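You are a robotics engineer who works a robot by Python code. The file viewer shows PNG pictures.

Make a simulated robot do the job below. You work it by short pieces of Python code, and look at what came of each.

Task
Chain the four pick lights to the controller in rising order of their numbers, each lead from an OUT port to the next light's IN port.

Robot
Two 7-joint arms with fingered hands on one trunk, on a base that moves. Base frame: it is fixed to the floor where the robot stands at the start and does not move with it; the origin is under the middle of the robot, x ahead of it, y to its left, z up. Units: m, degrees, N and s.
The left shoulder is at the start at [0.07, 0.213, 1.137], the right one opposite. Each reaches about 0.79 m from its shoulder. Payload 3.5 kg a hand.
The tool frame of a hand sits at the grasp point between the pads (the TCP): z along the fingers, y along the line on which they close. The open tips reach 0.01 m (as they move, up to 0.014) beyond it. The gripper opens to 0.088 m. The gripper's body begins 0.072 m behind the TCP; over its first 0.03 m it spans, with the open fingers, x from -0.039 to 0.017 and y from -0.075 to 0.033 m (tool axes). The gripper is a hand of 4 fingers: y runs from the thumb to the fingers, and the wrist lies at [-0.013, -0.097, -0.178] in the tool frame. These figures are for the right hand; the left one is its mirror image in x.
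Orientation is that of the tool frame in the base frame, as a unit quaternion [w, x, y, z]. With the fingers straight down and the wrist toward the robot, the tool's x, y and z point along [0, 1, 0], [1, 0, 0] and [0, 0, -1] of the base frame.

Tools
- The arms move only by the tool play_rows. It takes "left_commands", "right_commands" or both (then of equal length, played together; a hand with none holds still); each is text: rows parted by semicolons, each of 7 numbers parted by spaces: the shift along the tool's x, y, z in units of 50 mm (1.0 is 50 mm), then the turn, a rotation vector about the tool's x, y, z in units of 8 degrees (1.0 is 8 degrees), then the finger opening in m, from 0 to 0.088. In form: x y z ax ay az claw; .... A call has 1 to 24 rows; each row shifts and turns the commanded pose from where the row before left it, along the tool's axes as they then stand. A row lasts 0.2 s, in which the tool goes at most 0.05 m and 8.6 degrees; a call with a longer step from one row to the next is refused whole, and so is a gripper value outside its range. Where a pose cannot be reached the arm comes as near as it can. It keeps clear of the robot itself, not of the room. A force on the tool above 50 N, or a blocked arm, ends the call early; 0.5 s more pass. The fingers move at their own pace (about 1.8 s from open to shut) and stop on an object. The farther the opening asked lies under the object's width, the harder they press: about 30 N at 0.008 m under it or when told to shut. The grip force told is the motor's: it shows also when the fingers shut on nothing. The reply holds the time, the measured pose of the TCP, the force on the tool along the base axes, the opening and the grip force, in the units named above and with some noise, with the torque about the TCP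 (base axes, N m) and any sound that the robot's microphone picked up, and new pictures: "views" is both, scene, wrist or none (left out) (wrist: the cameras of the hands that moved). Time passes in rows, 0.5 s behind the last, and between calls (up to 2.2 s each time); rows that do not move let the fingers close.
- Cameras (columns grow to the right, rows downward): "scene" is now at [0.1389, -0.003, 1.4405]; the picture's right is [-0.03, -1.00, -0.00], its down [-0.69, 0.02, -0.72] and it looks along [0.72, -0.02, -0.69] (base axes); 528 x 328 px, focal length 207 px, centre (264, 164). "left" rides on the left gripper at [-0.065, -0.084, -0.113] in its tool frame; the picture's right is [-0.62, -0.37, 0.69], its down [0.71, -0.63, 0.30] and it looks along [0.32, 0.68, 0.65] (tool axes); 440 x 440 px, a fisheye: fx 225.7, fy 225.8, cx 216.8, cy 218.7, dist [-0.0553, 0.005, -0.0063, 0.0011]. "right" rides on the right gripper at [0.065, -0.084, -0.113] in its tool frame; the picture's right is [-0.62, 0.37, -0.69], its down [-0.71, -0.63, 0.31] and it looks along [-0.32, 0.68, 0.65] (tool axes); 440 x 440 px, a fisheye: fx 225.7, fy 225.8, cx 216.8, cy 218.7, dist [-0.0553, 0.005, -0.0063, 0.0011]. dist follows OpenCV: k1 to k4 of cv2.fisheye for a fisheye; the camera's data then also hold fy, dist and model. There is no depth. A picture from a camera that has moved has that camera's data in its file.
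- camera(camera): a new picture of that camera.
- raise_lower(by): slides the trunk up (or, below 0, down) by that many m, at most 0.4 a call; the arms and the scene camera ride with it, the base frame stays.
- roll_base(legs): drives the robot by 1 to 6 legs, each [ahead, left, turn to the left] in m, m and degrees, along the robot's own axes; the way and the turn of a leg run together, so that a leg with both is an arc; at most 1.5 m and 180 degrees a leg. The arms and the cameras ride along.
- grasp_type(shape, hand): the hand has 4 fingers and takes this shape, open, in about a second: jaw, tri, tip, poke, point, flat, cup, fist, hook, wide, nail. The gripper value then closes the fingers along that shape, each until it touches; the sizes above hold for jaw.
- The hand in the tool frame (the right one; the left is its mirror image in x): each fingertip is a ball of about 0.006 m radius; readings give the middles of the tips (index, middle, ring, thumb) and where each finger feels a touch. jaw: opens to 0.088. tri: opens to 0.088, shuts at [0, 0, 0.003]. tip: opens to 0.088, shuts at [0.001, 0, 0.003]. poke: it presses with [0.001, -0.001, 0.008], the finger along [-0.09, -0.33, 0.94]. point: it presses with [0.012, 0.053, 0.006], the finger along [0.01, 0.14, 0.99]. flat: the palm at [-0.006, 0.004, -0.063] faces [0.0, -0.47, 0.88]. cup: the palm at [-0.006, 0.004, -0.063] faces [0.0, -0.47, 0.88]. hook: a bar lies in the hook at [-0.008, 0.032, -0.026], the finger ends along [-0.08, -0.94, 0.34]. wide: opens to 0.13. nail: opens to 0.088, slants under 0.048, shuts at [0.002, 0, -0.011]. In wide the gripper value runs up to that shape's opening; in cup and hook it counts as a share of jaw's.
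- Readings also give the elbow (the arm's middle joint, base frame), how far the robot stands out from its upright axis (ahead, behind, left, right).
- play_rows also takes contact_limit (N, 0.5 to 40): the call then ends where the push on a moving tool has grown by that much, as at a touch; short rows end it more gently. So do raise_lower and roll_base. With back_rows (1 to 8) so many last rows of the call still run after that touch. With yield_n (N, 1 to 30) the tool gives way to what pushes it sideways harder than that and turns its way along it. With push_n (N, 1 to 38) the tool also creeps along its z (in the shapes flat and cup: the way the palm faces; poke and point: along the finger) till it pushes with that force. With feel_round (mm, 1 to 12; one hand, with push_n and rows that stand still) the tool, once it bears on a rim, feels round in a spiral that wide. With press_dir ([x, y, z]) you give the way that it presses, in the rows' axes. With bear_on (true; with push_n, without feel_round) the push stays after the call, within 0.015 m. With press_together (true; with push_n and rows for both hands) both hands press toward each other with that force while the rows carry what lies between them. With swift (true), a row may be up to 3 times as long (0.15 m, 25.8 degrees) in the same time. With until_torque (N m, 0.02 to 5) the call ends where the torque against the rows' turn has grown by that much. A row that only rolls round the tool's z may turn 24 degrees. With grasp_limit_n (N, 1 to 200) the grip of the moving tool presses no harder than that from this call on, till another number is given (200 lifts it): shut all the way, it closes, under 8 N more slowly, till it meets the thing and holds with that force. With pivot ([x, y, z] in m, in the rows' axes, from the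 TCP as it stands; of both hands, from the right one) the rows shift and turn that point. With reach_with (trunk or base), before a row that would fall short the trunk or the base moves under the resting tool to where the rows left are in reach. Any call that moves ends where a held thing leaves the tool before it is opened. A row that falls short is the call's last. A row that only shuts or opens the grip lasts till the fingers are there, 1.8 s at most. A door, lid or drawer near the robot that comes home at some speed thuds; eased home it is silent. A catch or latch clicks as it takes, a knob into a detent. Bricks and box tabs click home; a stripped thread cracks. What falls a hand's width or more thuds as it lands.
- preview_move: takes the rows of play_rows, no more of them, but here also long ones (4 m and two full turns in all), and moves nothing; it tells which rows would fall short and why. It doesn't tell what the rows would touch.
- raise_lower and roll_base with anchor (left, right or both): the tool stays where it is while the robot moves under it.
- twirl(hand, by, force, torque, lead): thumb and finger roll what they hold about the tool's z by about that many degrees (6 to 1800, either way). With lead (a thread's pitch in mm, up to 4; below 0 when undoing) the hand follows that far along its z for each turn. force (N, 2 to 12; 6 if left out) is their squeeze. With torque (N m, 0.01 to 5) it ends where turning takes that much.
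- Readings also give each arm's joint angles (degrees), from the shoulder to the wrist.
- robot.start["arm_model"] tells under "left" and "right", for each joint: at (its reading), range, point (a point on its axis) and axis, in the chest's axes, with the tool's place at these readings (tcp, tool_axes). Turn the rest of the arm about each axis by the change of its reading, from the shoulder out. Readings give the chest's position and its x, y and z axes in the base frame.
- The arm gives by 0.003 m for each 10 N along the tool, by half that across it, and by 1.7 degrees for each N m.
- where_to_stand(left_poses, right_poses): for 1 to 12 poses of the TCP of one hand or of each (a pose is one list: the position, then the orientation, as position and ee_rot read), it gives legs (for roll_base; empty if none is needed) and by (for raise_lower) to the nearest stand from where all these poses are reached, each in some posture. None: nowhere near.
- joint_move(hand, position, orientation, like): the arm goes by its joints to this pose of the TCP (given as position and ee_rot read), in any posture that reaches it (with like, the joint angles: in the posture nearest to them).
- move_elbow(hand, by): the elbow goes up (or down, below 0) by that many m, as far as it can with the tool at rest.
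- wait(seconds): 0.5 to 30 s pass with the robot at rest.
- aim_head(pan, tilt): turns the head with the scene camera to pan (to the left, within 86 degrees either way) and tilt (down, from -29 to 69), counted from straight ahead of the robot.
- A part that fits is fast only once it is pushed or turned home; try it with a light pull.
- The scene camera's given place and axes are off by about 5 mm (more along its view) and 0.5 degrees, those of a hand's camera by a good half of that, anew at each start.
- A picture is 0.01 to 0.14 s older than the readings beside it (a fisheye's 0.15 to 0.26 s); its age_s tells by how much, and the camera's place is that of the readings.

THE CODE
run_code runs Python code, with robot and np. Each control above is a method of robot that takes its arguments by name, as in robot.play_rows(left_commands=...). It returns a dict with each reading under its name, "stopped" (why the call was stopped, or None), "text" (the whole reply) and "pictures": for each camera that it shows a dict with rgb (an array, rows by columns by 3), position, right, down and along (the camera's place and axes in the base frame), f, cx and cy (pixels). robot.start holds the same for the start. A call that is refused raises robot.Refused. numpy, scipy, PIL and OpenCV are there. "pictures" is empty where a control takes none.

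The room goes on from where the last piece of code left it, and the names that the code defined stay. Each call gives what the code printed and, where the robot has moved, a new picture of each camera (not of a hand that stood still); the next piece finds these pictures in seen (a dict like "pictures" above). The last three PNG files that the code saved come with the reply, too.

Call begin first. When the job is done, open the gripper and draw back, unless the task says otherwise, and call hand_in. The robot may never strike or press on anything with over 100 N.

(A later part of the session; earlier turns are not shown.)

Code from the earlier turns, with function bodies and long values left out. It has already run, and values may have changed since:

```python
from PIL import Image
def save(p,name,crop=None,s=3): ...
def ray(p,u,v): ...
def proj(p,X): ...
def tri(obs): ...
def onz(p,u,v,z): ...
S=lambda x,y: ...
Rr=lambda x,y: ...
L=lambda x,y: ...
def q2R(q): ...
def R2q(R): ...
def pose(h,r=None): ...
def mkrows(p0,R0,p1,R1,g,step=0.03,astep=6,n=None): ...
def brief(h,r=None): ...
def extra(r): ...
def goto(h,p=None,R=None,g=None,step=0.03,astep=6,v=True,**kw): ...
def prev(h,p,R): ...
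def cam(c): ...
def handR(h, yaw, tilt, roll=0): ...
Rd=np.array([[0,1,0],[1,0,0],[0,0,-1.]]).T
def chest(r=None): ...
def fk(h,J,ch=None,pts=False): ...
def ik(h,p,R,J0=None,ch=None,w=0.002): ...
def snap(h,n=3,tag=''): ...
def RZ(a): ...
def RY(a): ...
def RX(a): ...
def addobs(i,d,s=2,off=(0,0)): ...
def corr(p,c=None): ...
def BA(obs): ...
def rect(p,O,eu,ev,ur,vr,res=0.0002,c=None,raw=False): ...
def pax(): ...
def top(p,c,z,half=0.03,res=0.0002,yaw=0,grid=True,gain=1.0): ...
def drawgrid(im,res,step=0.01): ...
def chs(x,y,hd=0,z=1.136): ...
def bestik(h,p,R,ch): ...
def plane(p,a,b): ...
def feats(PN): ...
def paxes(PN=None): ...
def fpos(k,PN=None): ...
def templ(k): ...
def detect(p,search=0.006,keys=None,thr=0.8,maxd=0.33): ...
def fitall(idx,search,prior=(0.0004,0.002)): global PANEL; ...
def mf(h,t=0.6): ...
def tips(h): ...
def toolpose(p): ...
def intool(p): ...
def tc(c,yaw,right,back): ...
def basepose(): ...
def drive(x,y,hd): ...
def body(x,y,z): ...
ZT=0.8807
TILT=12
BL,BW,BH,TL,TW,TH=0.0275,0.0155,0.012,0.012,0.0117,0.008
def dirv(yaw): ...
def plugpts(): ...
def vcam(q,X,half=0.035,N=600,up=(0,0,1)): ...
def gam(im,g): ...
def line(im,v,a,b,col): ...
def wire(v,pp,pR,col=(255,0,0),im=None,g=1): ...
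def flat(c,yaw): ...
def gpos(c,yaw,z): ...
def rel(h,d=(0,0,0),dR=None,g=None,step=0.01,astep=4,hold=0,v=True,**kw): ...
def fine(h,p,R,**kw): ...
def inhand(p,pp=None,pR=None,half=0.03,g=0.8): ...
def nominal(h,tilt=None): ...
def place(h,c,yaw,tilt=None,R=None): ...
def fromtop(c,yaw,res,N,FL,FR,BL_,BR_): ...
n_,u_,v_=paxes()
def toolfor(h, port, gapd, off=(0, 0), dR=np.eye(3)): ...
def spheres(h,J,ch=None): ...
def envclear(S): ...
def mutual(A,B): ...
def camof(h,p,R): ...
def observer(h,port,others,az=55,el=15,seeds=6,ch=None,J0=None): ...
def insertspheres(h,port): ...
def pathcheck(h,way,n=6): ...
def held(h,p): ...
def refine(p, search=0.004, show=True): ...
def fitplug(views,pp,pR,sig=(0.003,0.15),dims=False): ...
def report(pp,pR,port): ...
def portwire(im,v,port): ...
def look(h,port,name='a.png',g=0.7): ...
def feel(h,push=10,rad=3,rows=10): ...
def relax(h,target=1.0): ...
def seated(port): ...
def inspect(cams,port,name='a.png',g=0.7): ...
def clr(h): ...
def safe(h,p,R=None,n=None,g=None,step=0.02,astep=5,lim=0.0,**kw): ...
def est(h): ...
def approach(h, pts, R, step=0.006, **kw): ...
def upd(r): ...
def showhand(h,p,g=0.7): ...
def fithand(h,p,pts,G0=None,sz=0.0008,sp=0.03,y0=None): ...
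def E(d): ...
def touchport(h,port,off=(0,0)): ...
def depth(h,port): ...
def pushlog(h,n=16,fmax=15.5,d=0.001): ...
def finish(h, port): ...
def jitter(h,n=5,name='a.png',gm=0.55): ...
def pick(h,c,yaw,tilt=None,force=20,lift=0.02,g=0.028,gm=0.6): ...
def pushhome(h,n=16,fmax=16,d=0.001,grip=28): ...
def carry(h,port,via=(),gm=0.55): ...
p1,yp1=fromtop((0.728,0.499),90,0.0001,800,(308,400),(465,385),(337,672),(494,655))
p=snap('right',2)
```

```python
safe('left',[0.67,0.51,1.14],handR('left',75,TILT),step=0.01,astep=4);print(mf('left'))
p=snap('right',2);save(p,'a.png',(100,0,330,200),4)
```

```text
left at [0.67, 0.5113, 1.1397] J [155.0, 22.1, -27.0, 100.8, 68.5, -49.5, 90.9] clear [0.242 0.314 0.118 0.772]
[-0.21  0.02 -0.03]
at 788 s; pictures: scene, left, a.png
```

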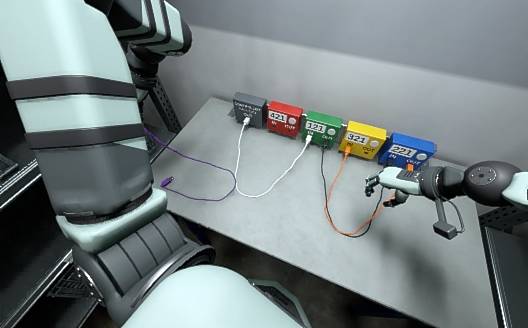

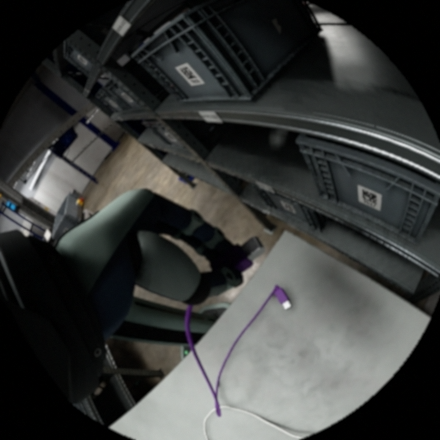

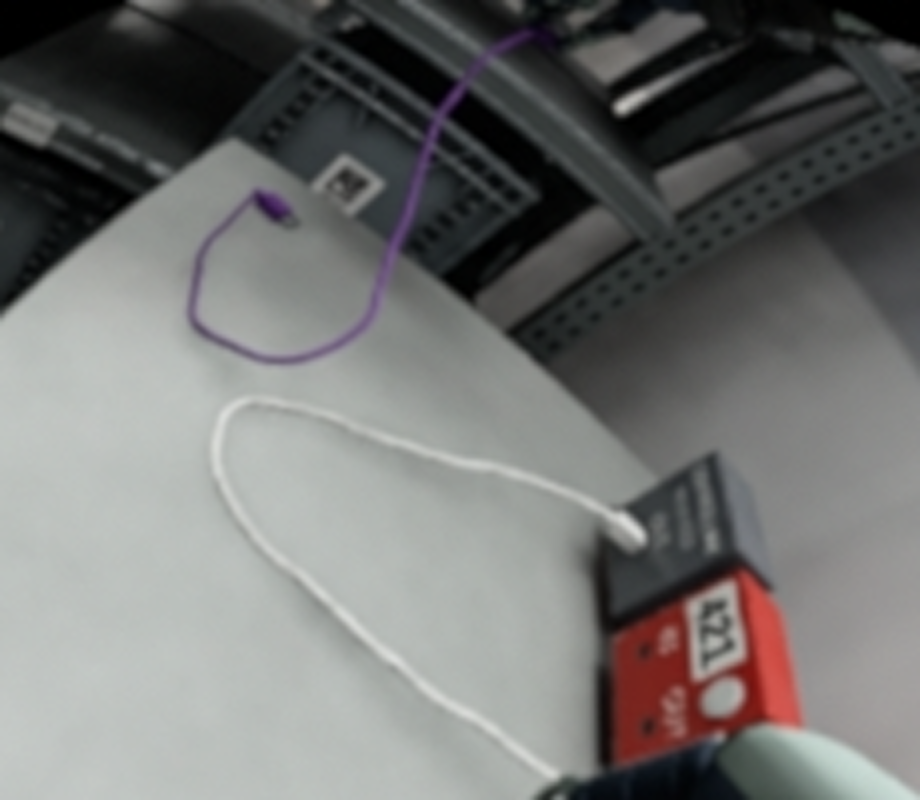

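```python
safe('right',[0.78,-0.27,1.07],RZ(70)@Rd)
safe('left',[0.74,0.37,1.14],handR('left',35,TILT),step=0.01,astep=4);print(mf('left'))
pa=snap('right',2);sa=snap('scene',1)
safe('left',[0.79,0.22,1.10],handR('left',-10,TILT),step=0.01,astep=4);print(mf('left'))
pb=snap('right',2)
save(pa,'a.png',(100,0,330,200),4);save(pb,'b.png',(100,0,330,200),4);save(sa,'c.png',(100,60,340,260),4)
```

```text
right at [0.7794, -0.2688, 1.0695] J [141.6, 11.7, -17.0, 101.1, -48.4, -34.2, -69.0] clear [0.175 0.237 0.832 0.179]
left at [0.7392, 0.3693, 1.1425] J [161.3, 9.5, -2.7, 120.9, 60.5, -38.2, 92.2] clear [0.246 0.276 0.267 0.771]
[ 0.01  0.32 -0.24]
left at [0.7901, 0.219, 1.0993] J [158.2, 0.5, 18.2, 130.4, 49.3, -19.1, 87.5] clear [0.203 0.222 0.405 0.678]
[ 0.04 -0.34 -0.35]
at 806 s; pictures: scene, right, left, a.png, b.png, c.png
```

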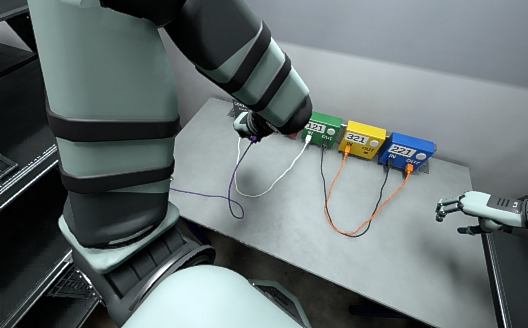

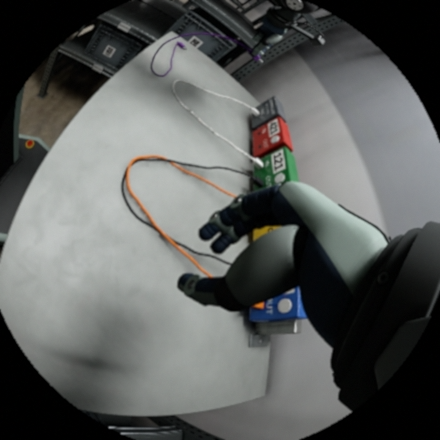

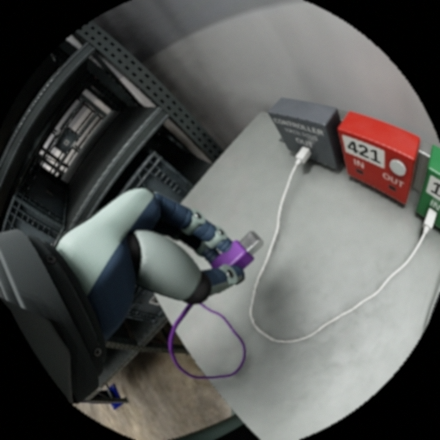

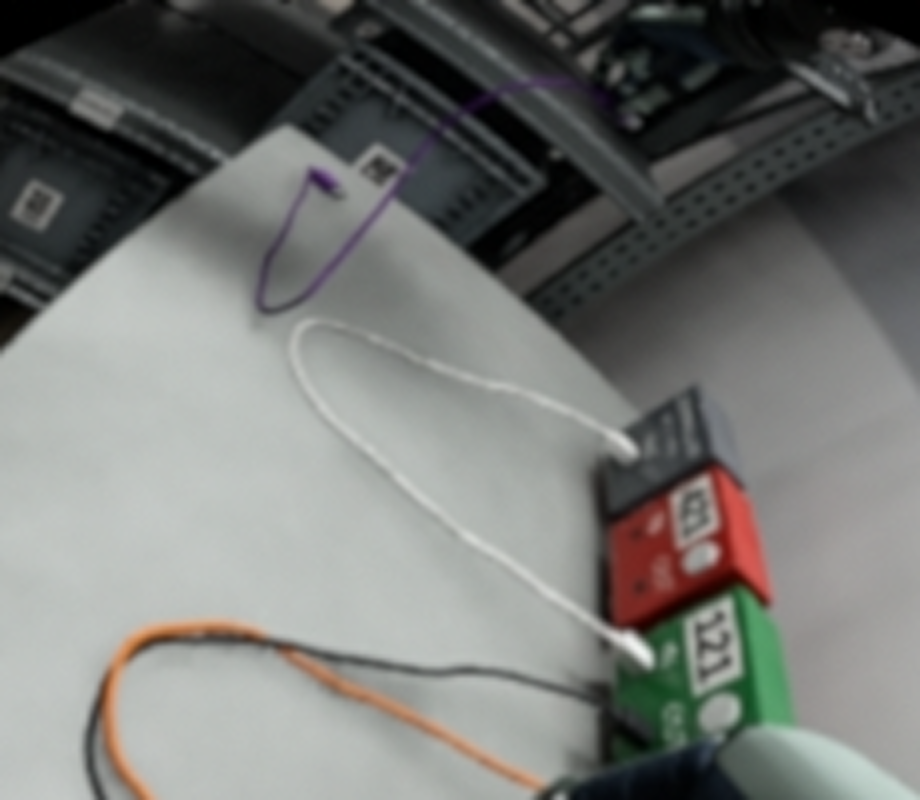

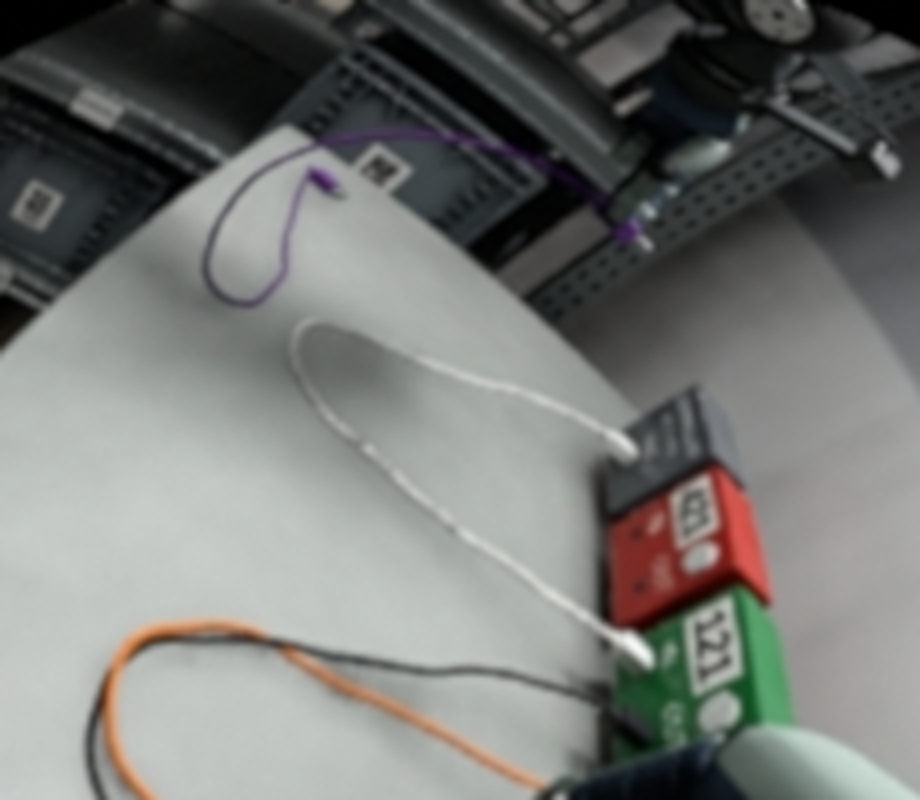

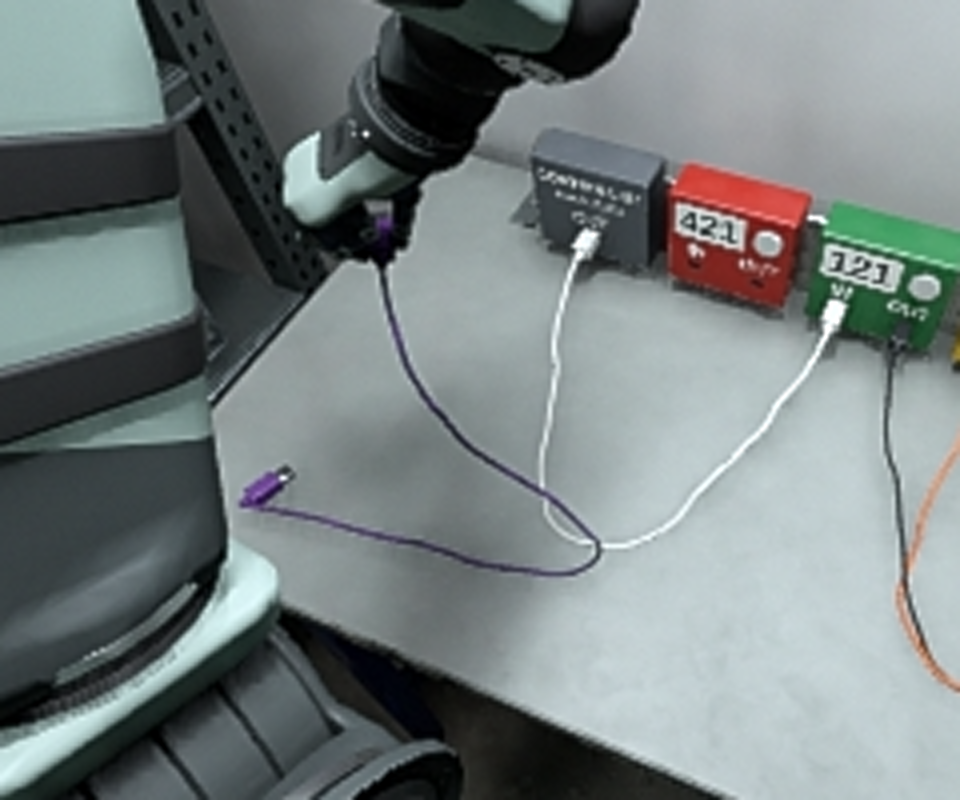

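```python
safe('left',[0.90,0.20,1.13],handR('left',-10,TILT),step=0.01,astep=4);print(mf('left'))
pa=snap('right',2);sa=snap('scene',1)
save(pa,'a.png',(100,0,330,200),4);save(sa,'c.png',(100,60,340,260),4)
```

```text
left at [0.8989, 0.1983, 1.1296] J [147.5, -4.8, 12.2, 100.4, 49.9, -30.9, 71.9] clear [0.234 0.148 0.409 0.653]
[-0.05 -0.05 -0.13]
at 810 s; pictures: scene, left, a.png, c.png
```

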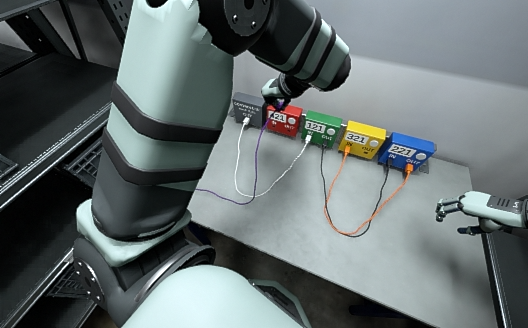

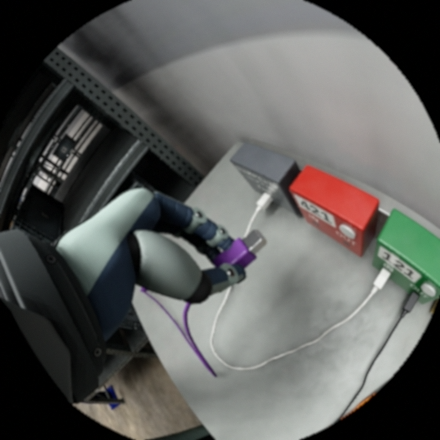

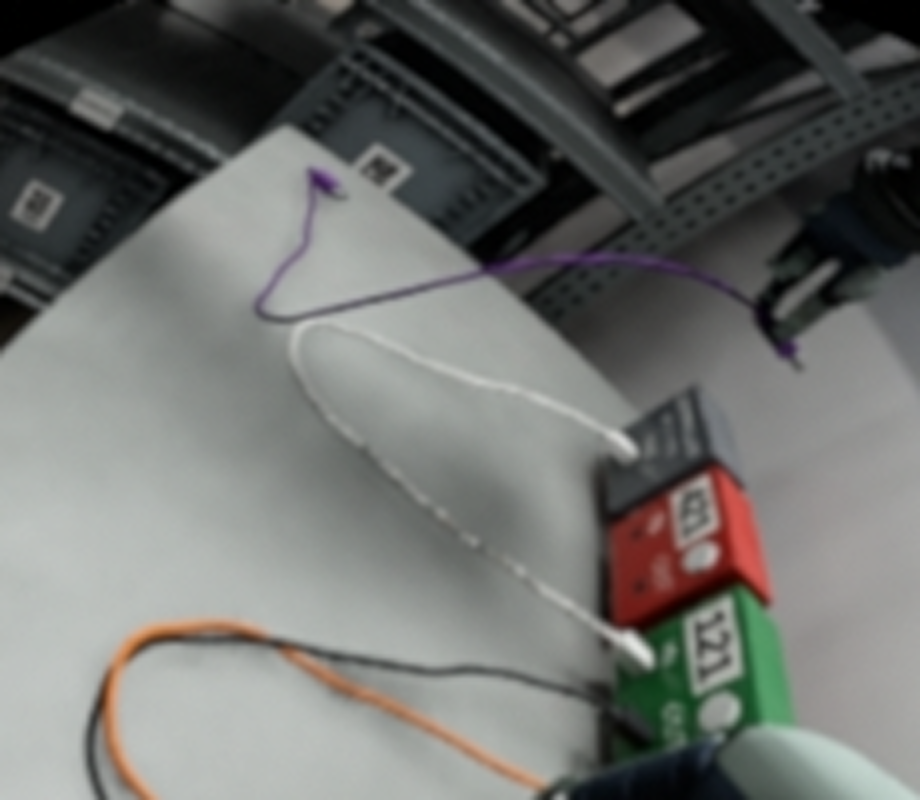

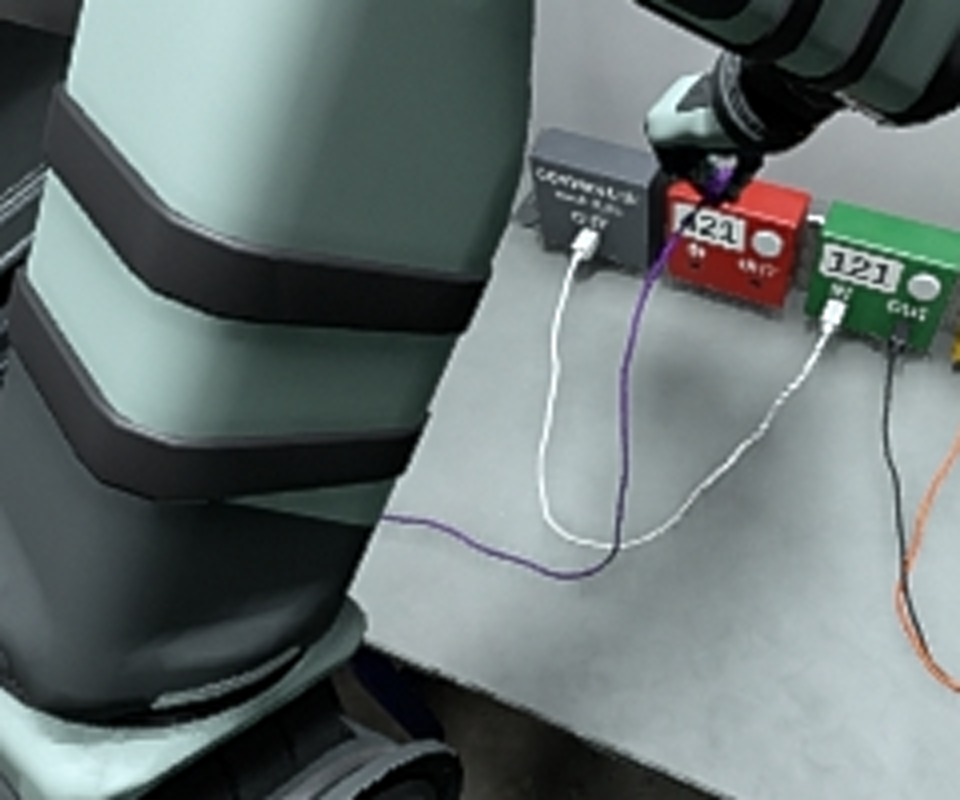

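```python
safe('left',[0.90,0.12,1.04],handR('left',-20,TILT),step=0.01,astep=4)
safe('left',[0.885,0.065,0.95],handR('left',-28,TILT),step=0.01,astep=4);print(mf('left'))
p=snap('left',2);showhand('left',p,0.6)
```

```text
left at [0.9016, 0.119, 1.0401] J [135.9, -11.4, 18.6, 99.9, 47.4, -20.9, 79.7] clear [0.145 0.105 0.411 0.594]
left at [0.8835, 0.062, 0.9497] J [120.4, -13.4, 27.0, 95.6, 55.4, -8.0, 80.7] clear [0.056 0.114 0.41  0.55 ]
[ 0.21 -0.04 -0.51]
at 818 s; pictures: scene, left, a.png
```

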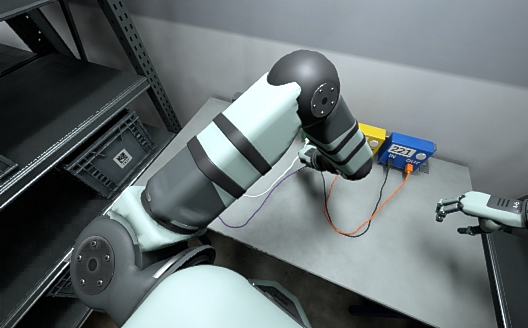

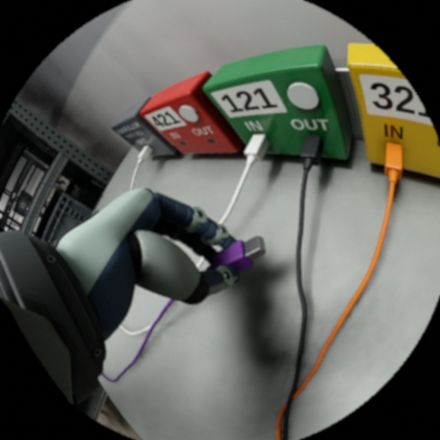

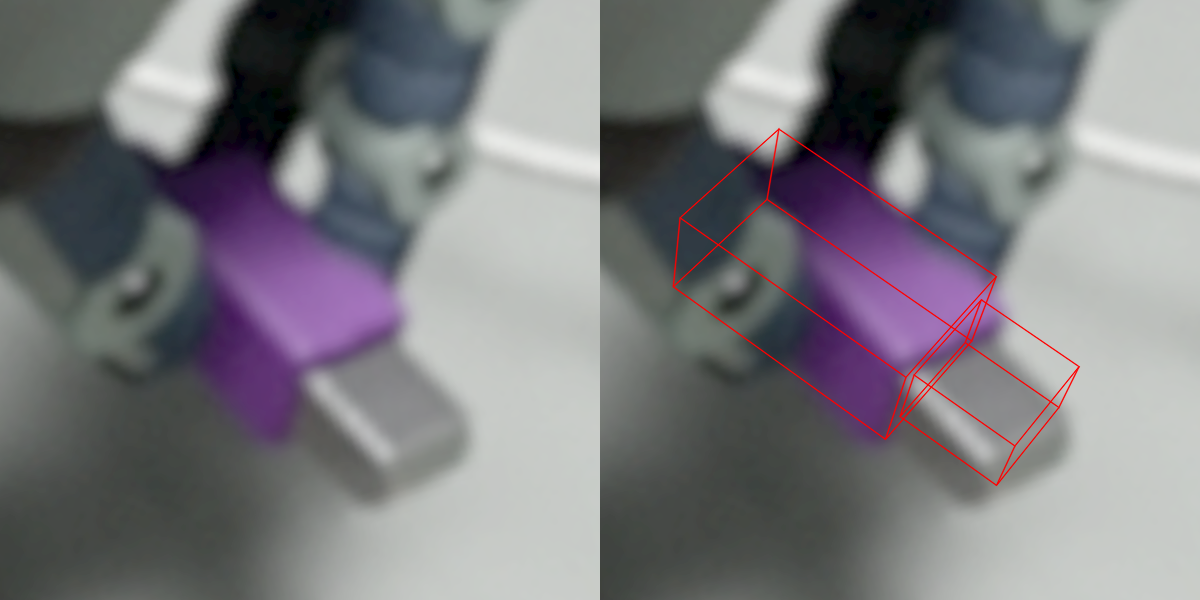

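```python
place('left',(0.875,0.068),-25)
p=snap('left',2)
Image.fromarray(top(p,(0.875,0.068),ZT+BH,half=0.06,yaw=-25,res=0.00015,gain=0.6)).save('a.png')
safe('left',[0.82,0.2,1.03],handR('left',-25,TILT))
safe('left',[0.70,0.42,1.0],handR('left',-10,TILT))
p=snap('left',3)
Image.fromarray(top(p,(0.66,0.45),ZT+0.008,half=0.12,yaw=0,res=0.0003,gain=0.6)).save('b.png')
```

```text
| left_touch: [[-0.0083, 0.0069, 0.0034], [0.0068, 0.0084, 0.0088], -, [-0.0001, -0.0082, 0.0016]]
left at [0.8734 0.0704 0.9216] err mm [0.7 1.3 1.6] deg 0.1 F [-0.7, 0.1, -0.2] gap 0.0086 J [116.0, -13.8, 26.1, 95.1, 56.1, -6.4, 85.1] None
   | left_touch: [[-0.008, 0.0074, 0.0027], [0.0075, 0.009, 0.008], -, [-0.0011, -0.0082, 0.002]]
left at [0.8754 0.0693 0.8952] err mm [ 2.7  0.2 -1.8] deg 0.1 F [-0.5, 1.0, -0.2] gap 0.0086 J [110.2, -12.7, 27.4, 91.2, 59.0, -3.4, 83.9] None
   | left_touch: [[-0.0059, 0.0071, 0.0043], [0.0079, 0.0067, 0.0068], -, [-0.001, -0.008, 0.0035]]
   | stopped in row 6 (left hand): the force on the tool changed by as much as was asked; the commanded pose now lies on the row's line, as far along as the tool got
left at [0.876, 0.0689, 0.8933] F [0.5, -0.6, -0.3] T [-0.01, 0.0, 0.0] gap 0.0092 gf 15.0
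left at [0.8743, 0.0691, 0.8939] F [-0.17, 0.02, 0.13] T [-0.01, 0.01, -0.02] gap 0.0291 gf 0.1
left at [0.874, 0.0694, 0.9321] F [-0.1, -0.1, -0.2] T [0.02, -0.03, 0.03] gap 0.0293 gf 0.1
left at [0.8211, 0.1994, 1.0348] J [141.2, 9.4, 25.5, 127.1, 58.5, 0.5, 79.7] clear [0.137 0.175 0.403 0.675]
left at [0.7024, 0.42, 0.9997] J [161.3, 42.8, -16.5, 141.9, 56.4, 28.1, 62.3] clear [0.105 0.276 0.205 0.772]
at 835 s; pictures: scene, left, a.png, b.png
```

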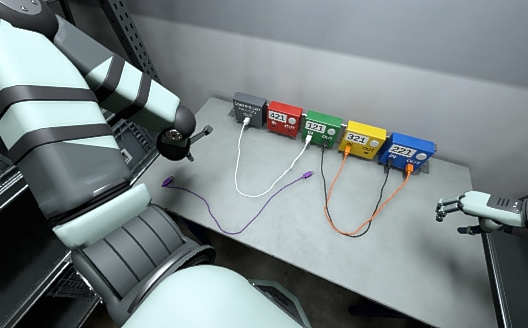

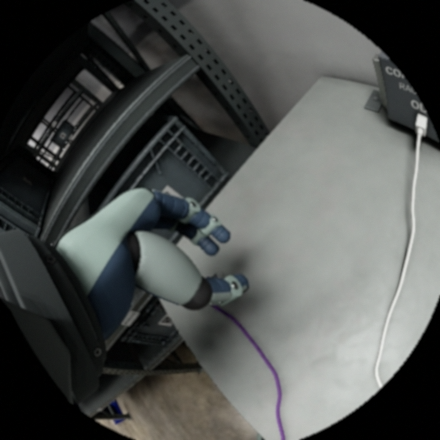

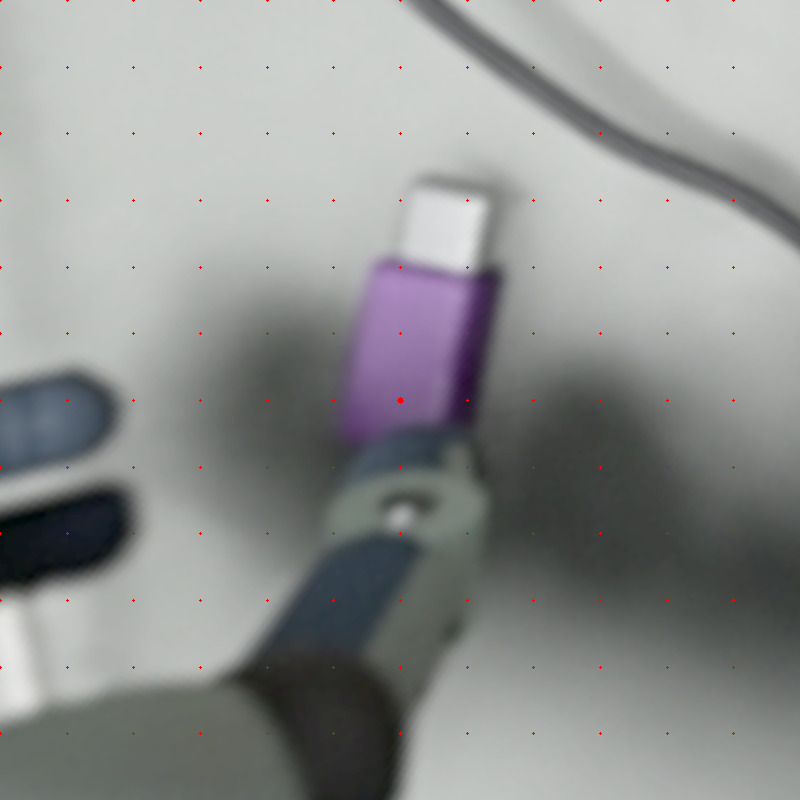

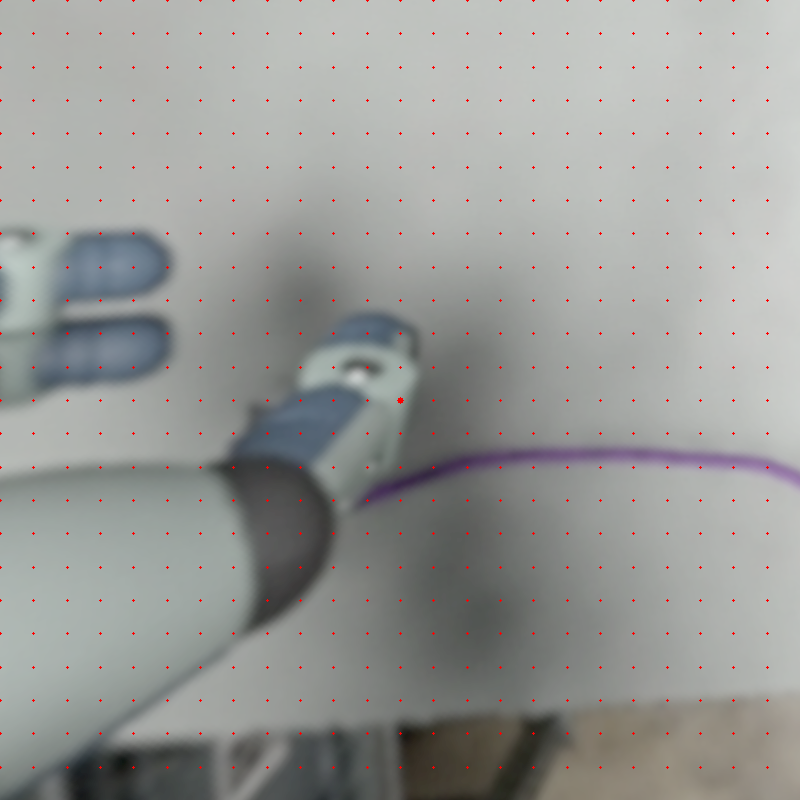

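```python
safe('left',[0.66,0.44,0.96],handR('left',65,TILT))
p=snap('left',3)
Image.fromarray(top(p,(0.64,0.485),ZT+BH,half=0.05,yaw=0,res=0.000125,gain=0.6)).save('a.png')
```

```text
left at [0.6605, 0.4392, 0.9599] J [137.1, 41.4, -1.9, 117.2, 66.2, -20.0, 119.4] clear [0.063 0.223 0.203 0.772]
at 842 s; pictures: scene, left, a.png
```

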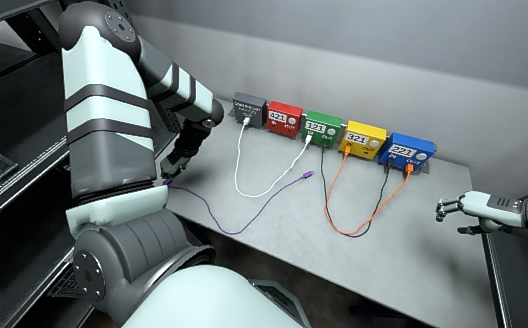

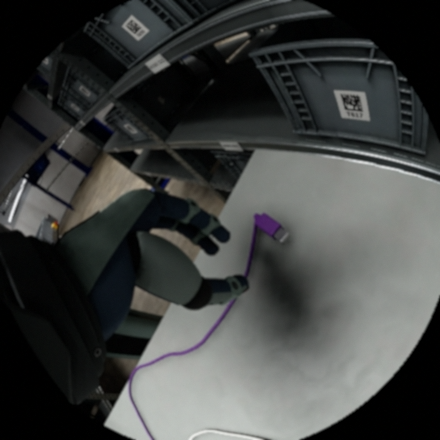

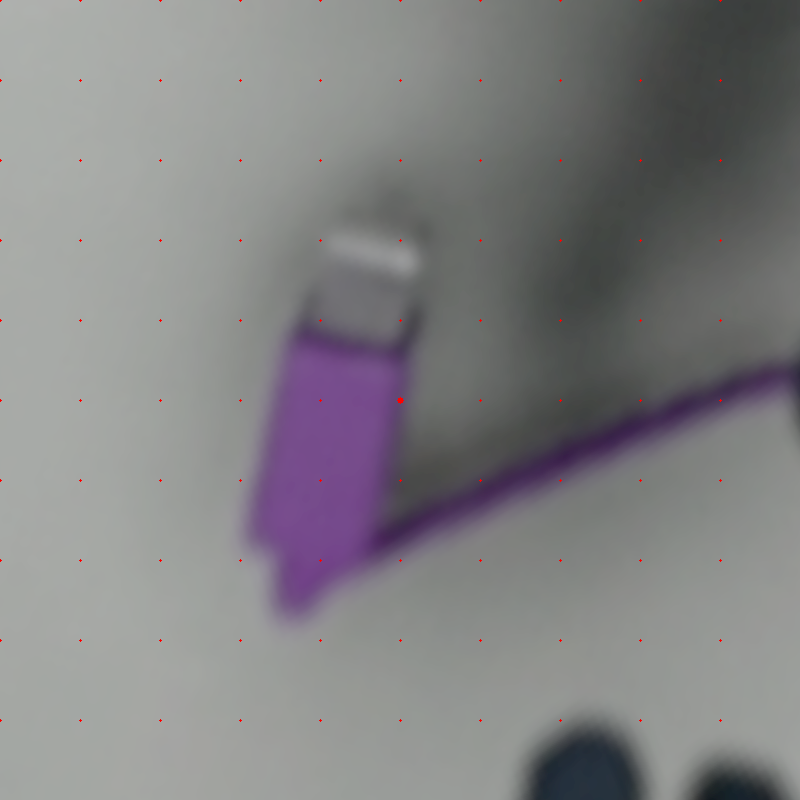

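```python
pv1=p
p2,yp2=fromtop((0.64,0.485),0,0.000125,800,(288,330),(410,355),(245,545),(368,570));print(p2,yp2)
print(ik('left',gpos(p2,yp2,0.892),handR('left',yp2,TILT)))
safe('left',[0.615,0.49,0.945],handR('left',10,TILT))
p=snap('left',3)
ims=[]
for pp_ in (pv1,p):
    v=vcam(corr(pp_),[p2[0],p2[1],ZT+0.006],0.04,600);ims.append(np.hstack([gam(v['rgb'],0.6),wire(v,*flat(p2,yp2),g=0.6)]))
Image.fromarray(np.vstack(ims)).save('a.png')
```

```text
[0.63375    0.49403125] -11.181754210196678
(array([106.,  23., -52., 131., -27.,  50.,  49.]), np.float64(0.0), np.float64(0.0))
left at [0.6148, 0.4868, 0.9436] J [154.6, 47.6, -36.0, 138.7, 46.5, 36.9, 71.4] clear [0.048 0.308 0.141 0.772]
at 847 s; pictures: scene, left, a.png
```

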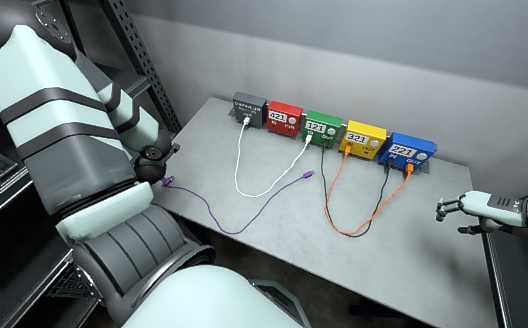

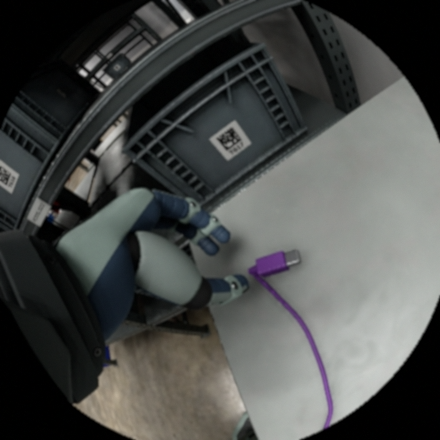

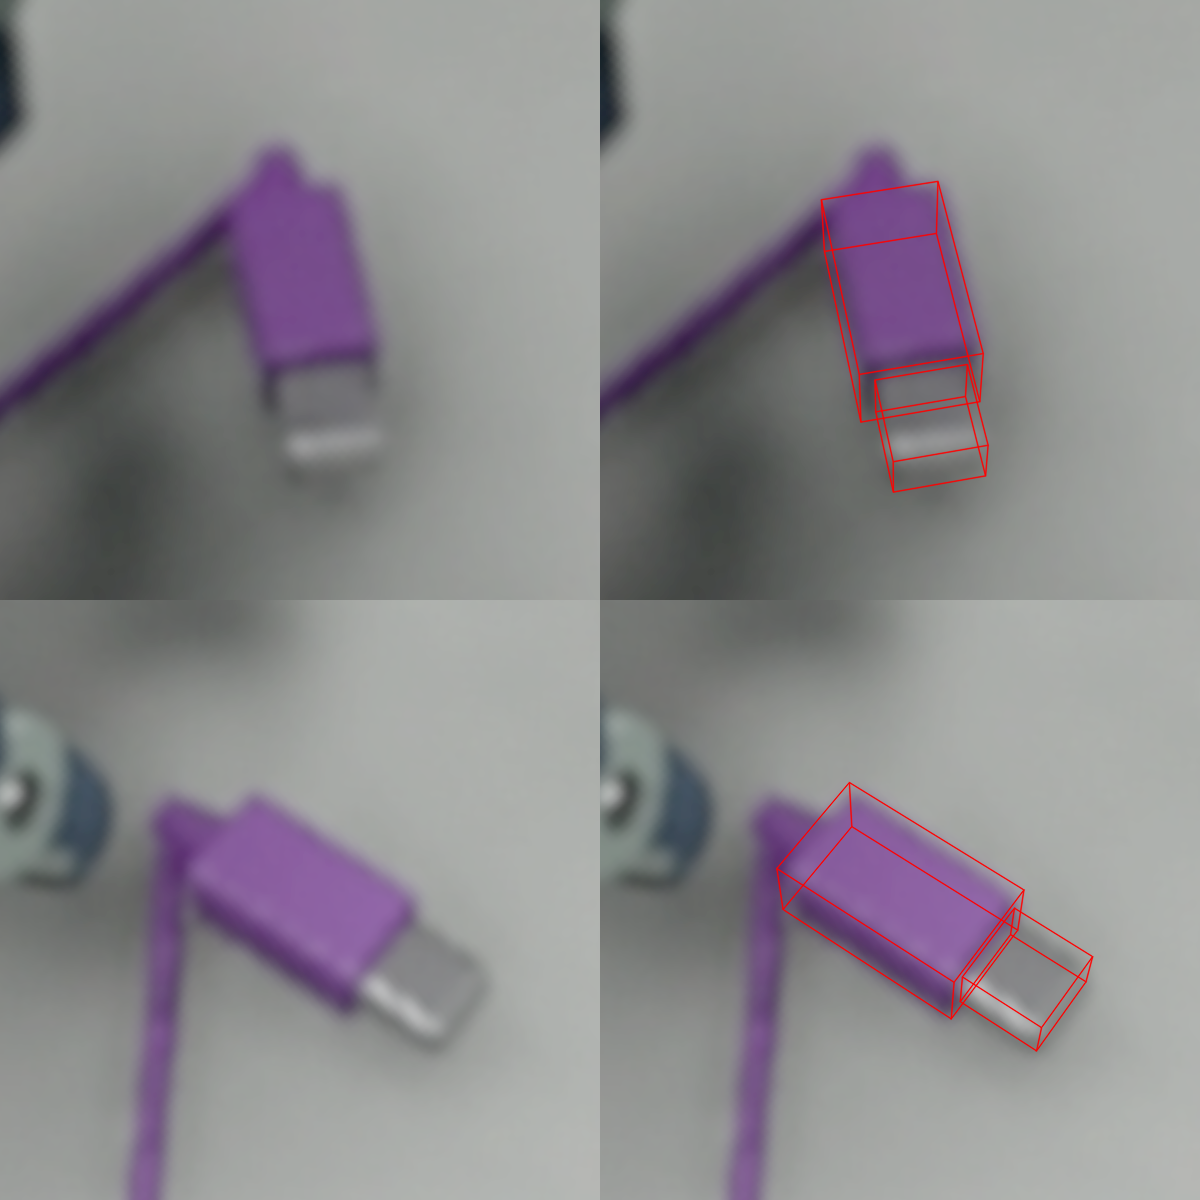

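```python
GB=0.0115
p2=p2+np.array([-0.0003,-0.0005]);yp2=-13
ph=pick('left',p2,yp2,g=0.024,force=16,gm=0.6)
```

```text
left over mm [ 0.3 -0.5  0.1]
   | left_touch: [-, [0.0117, 0.0151, 0.0102], -, -]
   | stopped in row 9 (left hand): the force on the tool changed by as much as was asked; the commanded pose now lies on the row's line, as far along as the tool got
left at [0.6374, 0.4938, 0.892] F [-0.1, -0.5, 0.8] T [-0.02, 0.01, 0.01] gap 0.0226 gf 0.1
   | left_touch: [[-0.0076, 0.0074, 0.0035], [0.0073, 0.0064, 0.0034], -, [-0.0001, -0.009, 0.0022]]
left at [0.6363, 0.4944, 0.893] F [0.28, 0.03, 0.45] T [0.02, 0.0, -0.02] gap 0.01 gf 16.2
   | left_touch: [[-0.0063, 0.0074, 0.0036], [0.0062, 0.0084, 0.0031], -, [-0.0006, -0.0081, 0.0021]]
left at [0.6364, 0.4936, 0.9124] F [0.07, -0.18, 0.3] T [0.0, 0.01, 0.02] gap 0.0096 gf 15.4
gap 0.0096 gf 15.3 tips mm [[-6.9, 9.7, 3.4], [6.4, 11.4, 4.0], [0.7, -12.7, 2.5]] sd max 0.0
at 862 s; pictures: scene, left, b.png, a.png
```

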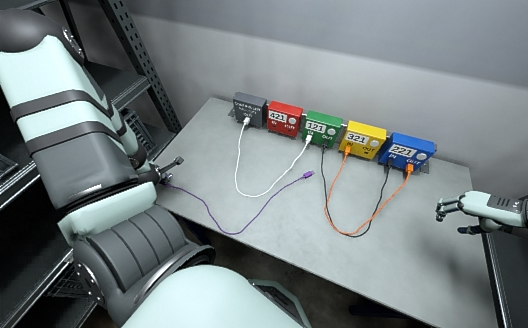

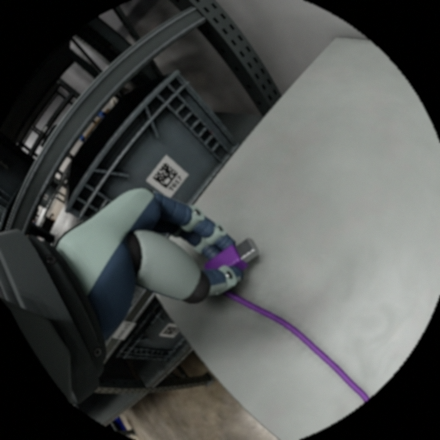

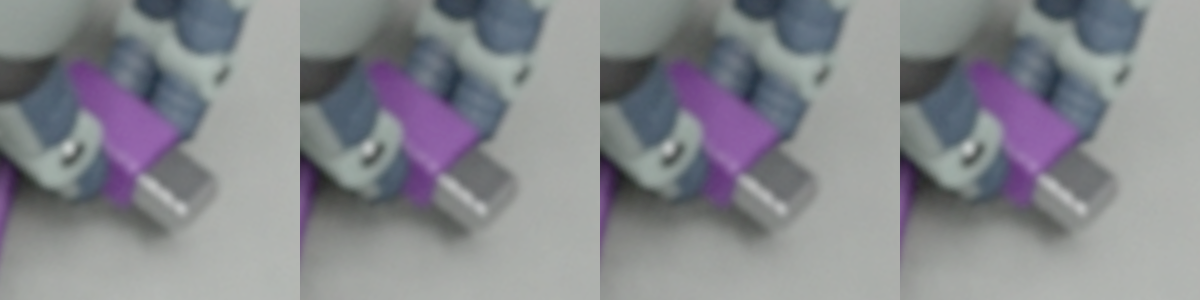

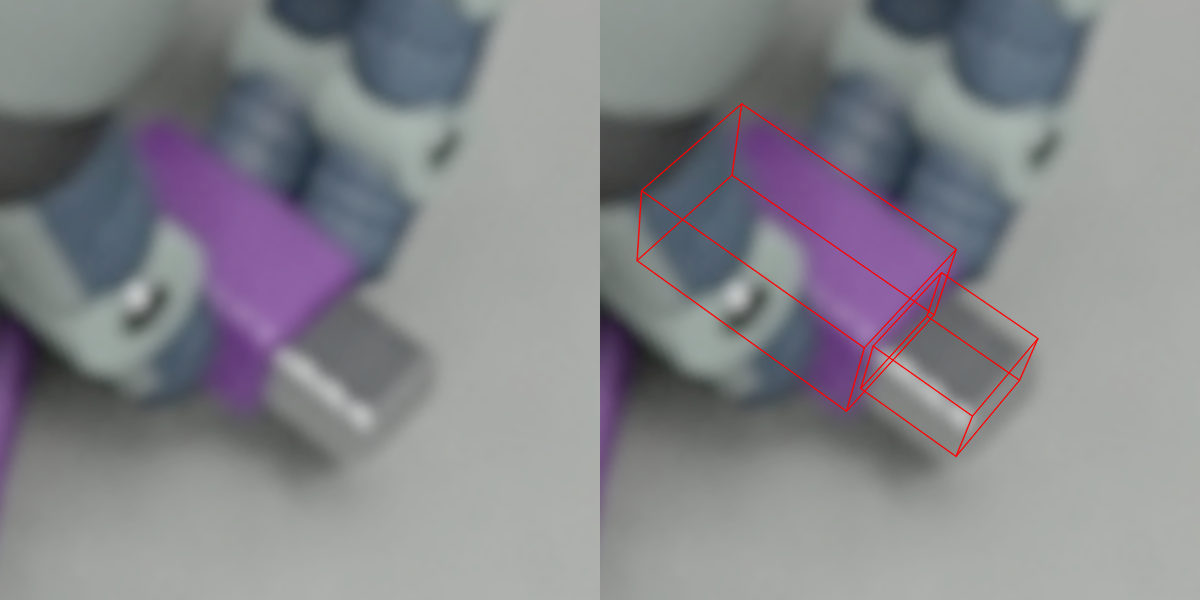

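```python
safe('left',[0.66,0.49,0.935],handR('left',40,TILT),step=0.01,astep=4)
safe('left',[0.76,0.45,0.96],handR('left',45,TILT),step=0.01,astep=4)
pa=snap('left',2)
safe('left',[0.86,0.33,0.97],handR('left',25,TILT),step=0.01,astep=4)
safe('left',[0.885,0.26,0.945],handR('left',15,TILT),step=0.01,astep=4);print(mf('left'))
safe('right',[0.80,-0.10,1.03],RZ(75)@Rd)
pb=snap('right',3);save(pb,'a.png',(80,20,330,240),4);save(pa,'b.png',None,2)
```

```text
left at [0.6628, 0.4905, 0.935] J [134.8, 36.7, -17.2, 120.9, 49.4, 1.1, 101.8] clear [0.038 0.224 0.15  0.771]
left at [0.7612, 0.4498, 0.9613] J [128.4, 26.6, -5.6, 102.8, 53.9, -21.9, 102.2] clear [0.065 0.139 0.191 0.77 ]
left at [0.8602, 0.3311, 0.9704] J [122.6, 9.1, 5.2, 94.1, 54.3, -26.2, 96.5] clear [0.075 0.09  0.303 0.749]
left at [0.885, 0.2594, 0.945] J [117.0, 0.8, 9.7, 89.2, 53.7, -25.4, 96.2] clear [0.05  0.066 0.372 0.684]
[-0.1   0.01 -0.57]
right at [0.8011, -0.0993, 1.0317] J [136.1, -5.5, 1.5, 102.0, -41.7, -18.6, -58.8] clear [0.137 0.195 0.729 0.338]
at 883 s; pictures: scene, right, left, a.png, b.png
```

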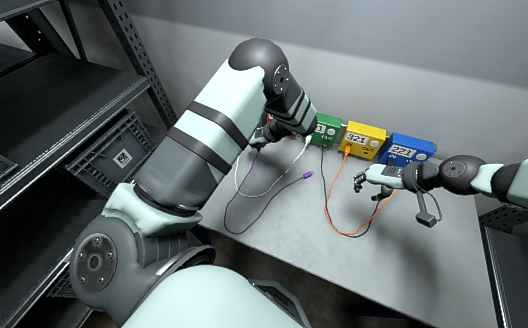

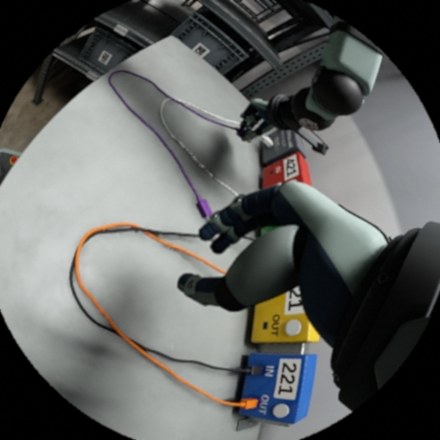

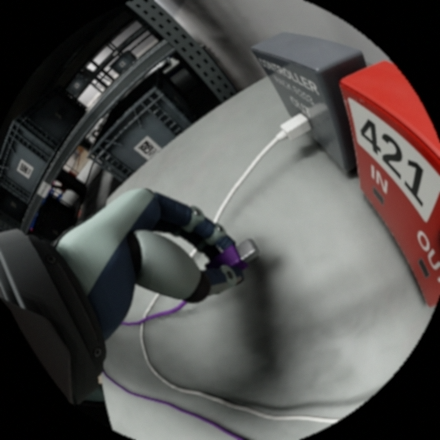

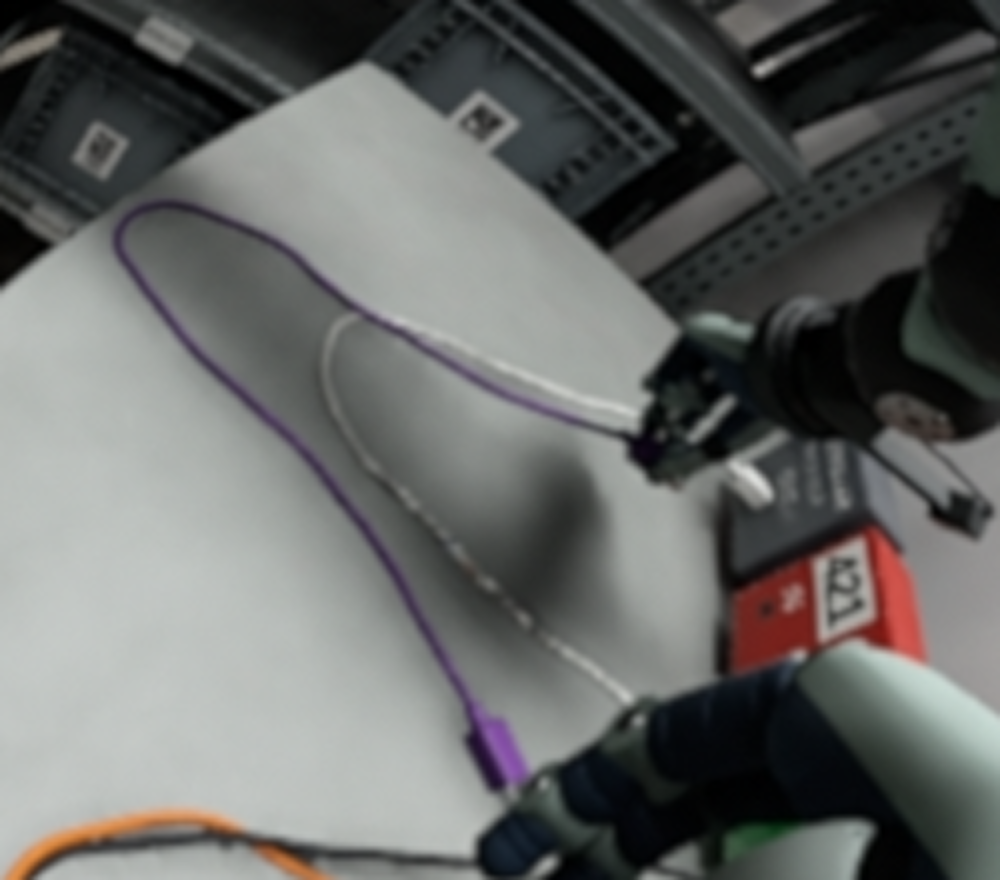

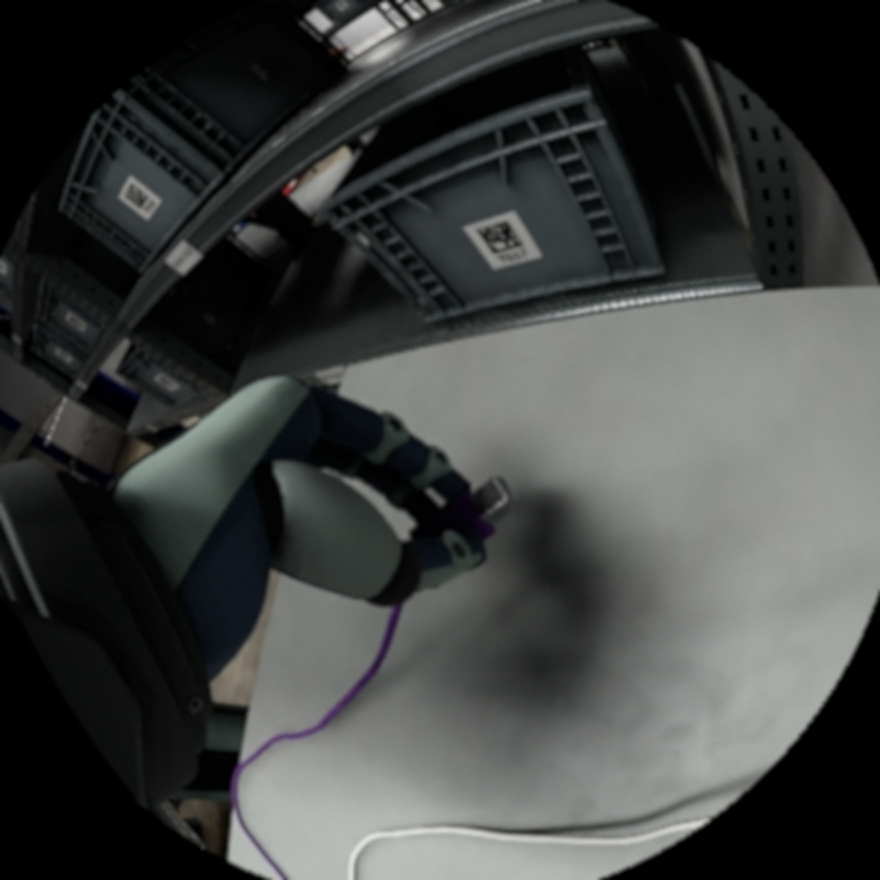

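```python
safe('right',[0.80,-0.2,1.05],RZ(75)@Rd)
place('left',(0.905,0.25),8)
GB=0.0165
goto('left',[0.88,0.255,0.94],handR('left',0,TILT),v=False)
p=snap('left',3)
Image.fromarray(top(p,(0.905,0.25),ZT+BH,half=0.05,yaw=8,res=0.000125,gain=0.6)).save('a.png')
```

```text
right at [0.7997, -0.2003, 1.0517] J [137.2, 5.0, -8.7, 99.6, -46.6, -29.5, -66.1] clear [0.156 0.208 0.83  0.242]
   | left_touch: [[-0.007, 0.0069, 0.0045], [0.0096, 0.0078, 0.0031], -, [0.0012, -0.009, 0.0025]]
left at [0.9087 0.25   0.9188] err mm [ 1.2 -0.3 -1.2] deg 0.3 F [1.1, -1.0, -0.4] gap 0.0102 J [112.4, -0.8, 8.2, 84.6, 50.3, -21.3, 91.9] None
   | left_touch: [[-0.0076, 0.0068, 0.0045], [0.0091, 0.008, 0.0031], -, [0.0014, -0.0094, 0.0013]]
left at [0.9068 0.25   0.898 ] err mm [-0.7 -0.3  1. ] deg 0.3 F [-0.4, 0.0, -0.2] gap 0.0102 J [109.0, -0.7, 8.1, 83.0, 49.8, -19.7, 93.0] None
   | left_touch: [[-0.0085, 0.0062, 0.0039], [0.0085, 0.0081, 0.0028], -, [0.0011, -0.0081, 0.002]]
   | stopped in row 8 (left hand): the force on the tool changed by as much as was asked; the commanded pose now lies on the row's line, as far along as the tool got
left at [0.9056, 0.2519, 0.8921] F [0.7, 0.1, 1.1] T [0.07, 0.01, -0.02] gap 0.0099 gf 15.8
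left at [0.9065, 0.2499, 0.8929] F [0.17, 0.17, 0.27] T [0.02, 0.0, 0.01] gap 0.0273 gf 0.0
left at [0.9074, 0.252, 0.9323] F [0.4, 0.7, 0.3] T [0.01, -0.01, 0.05] gap 0.0274 gf 0.0
at 894 s; pictures: scene, right, left, a.png
```

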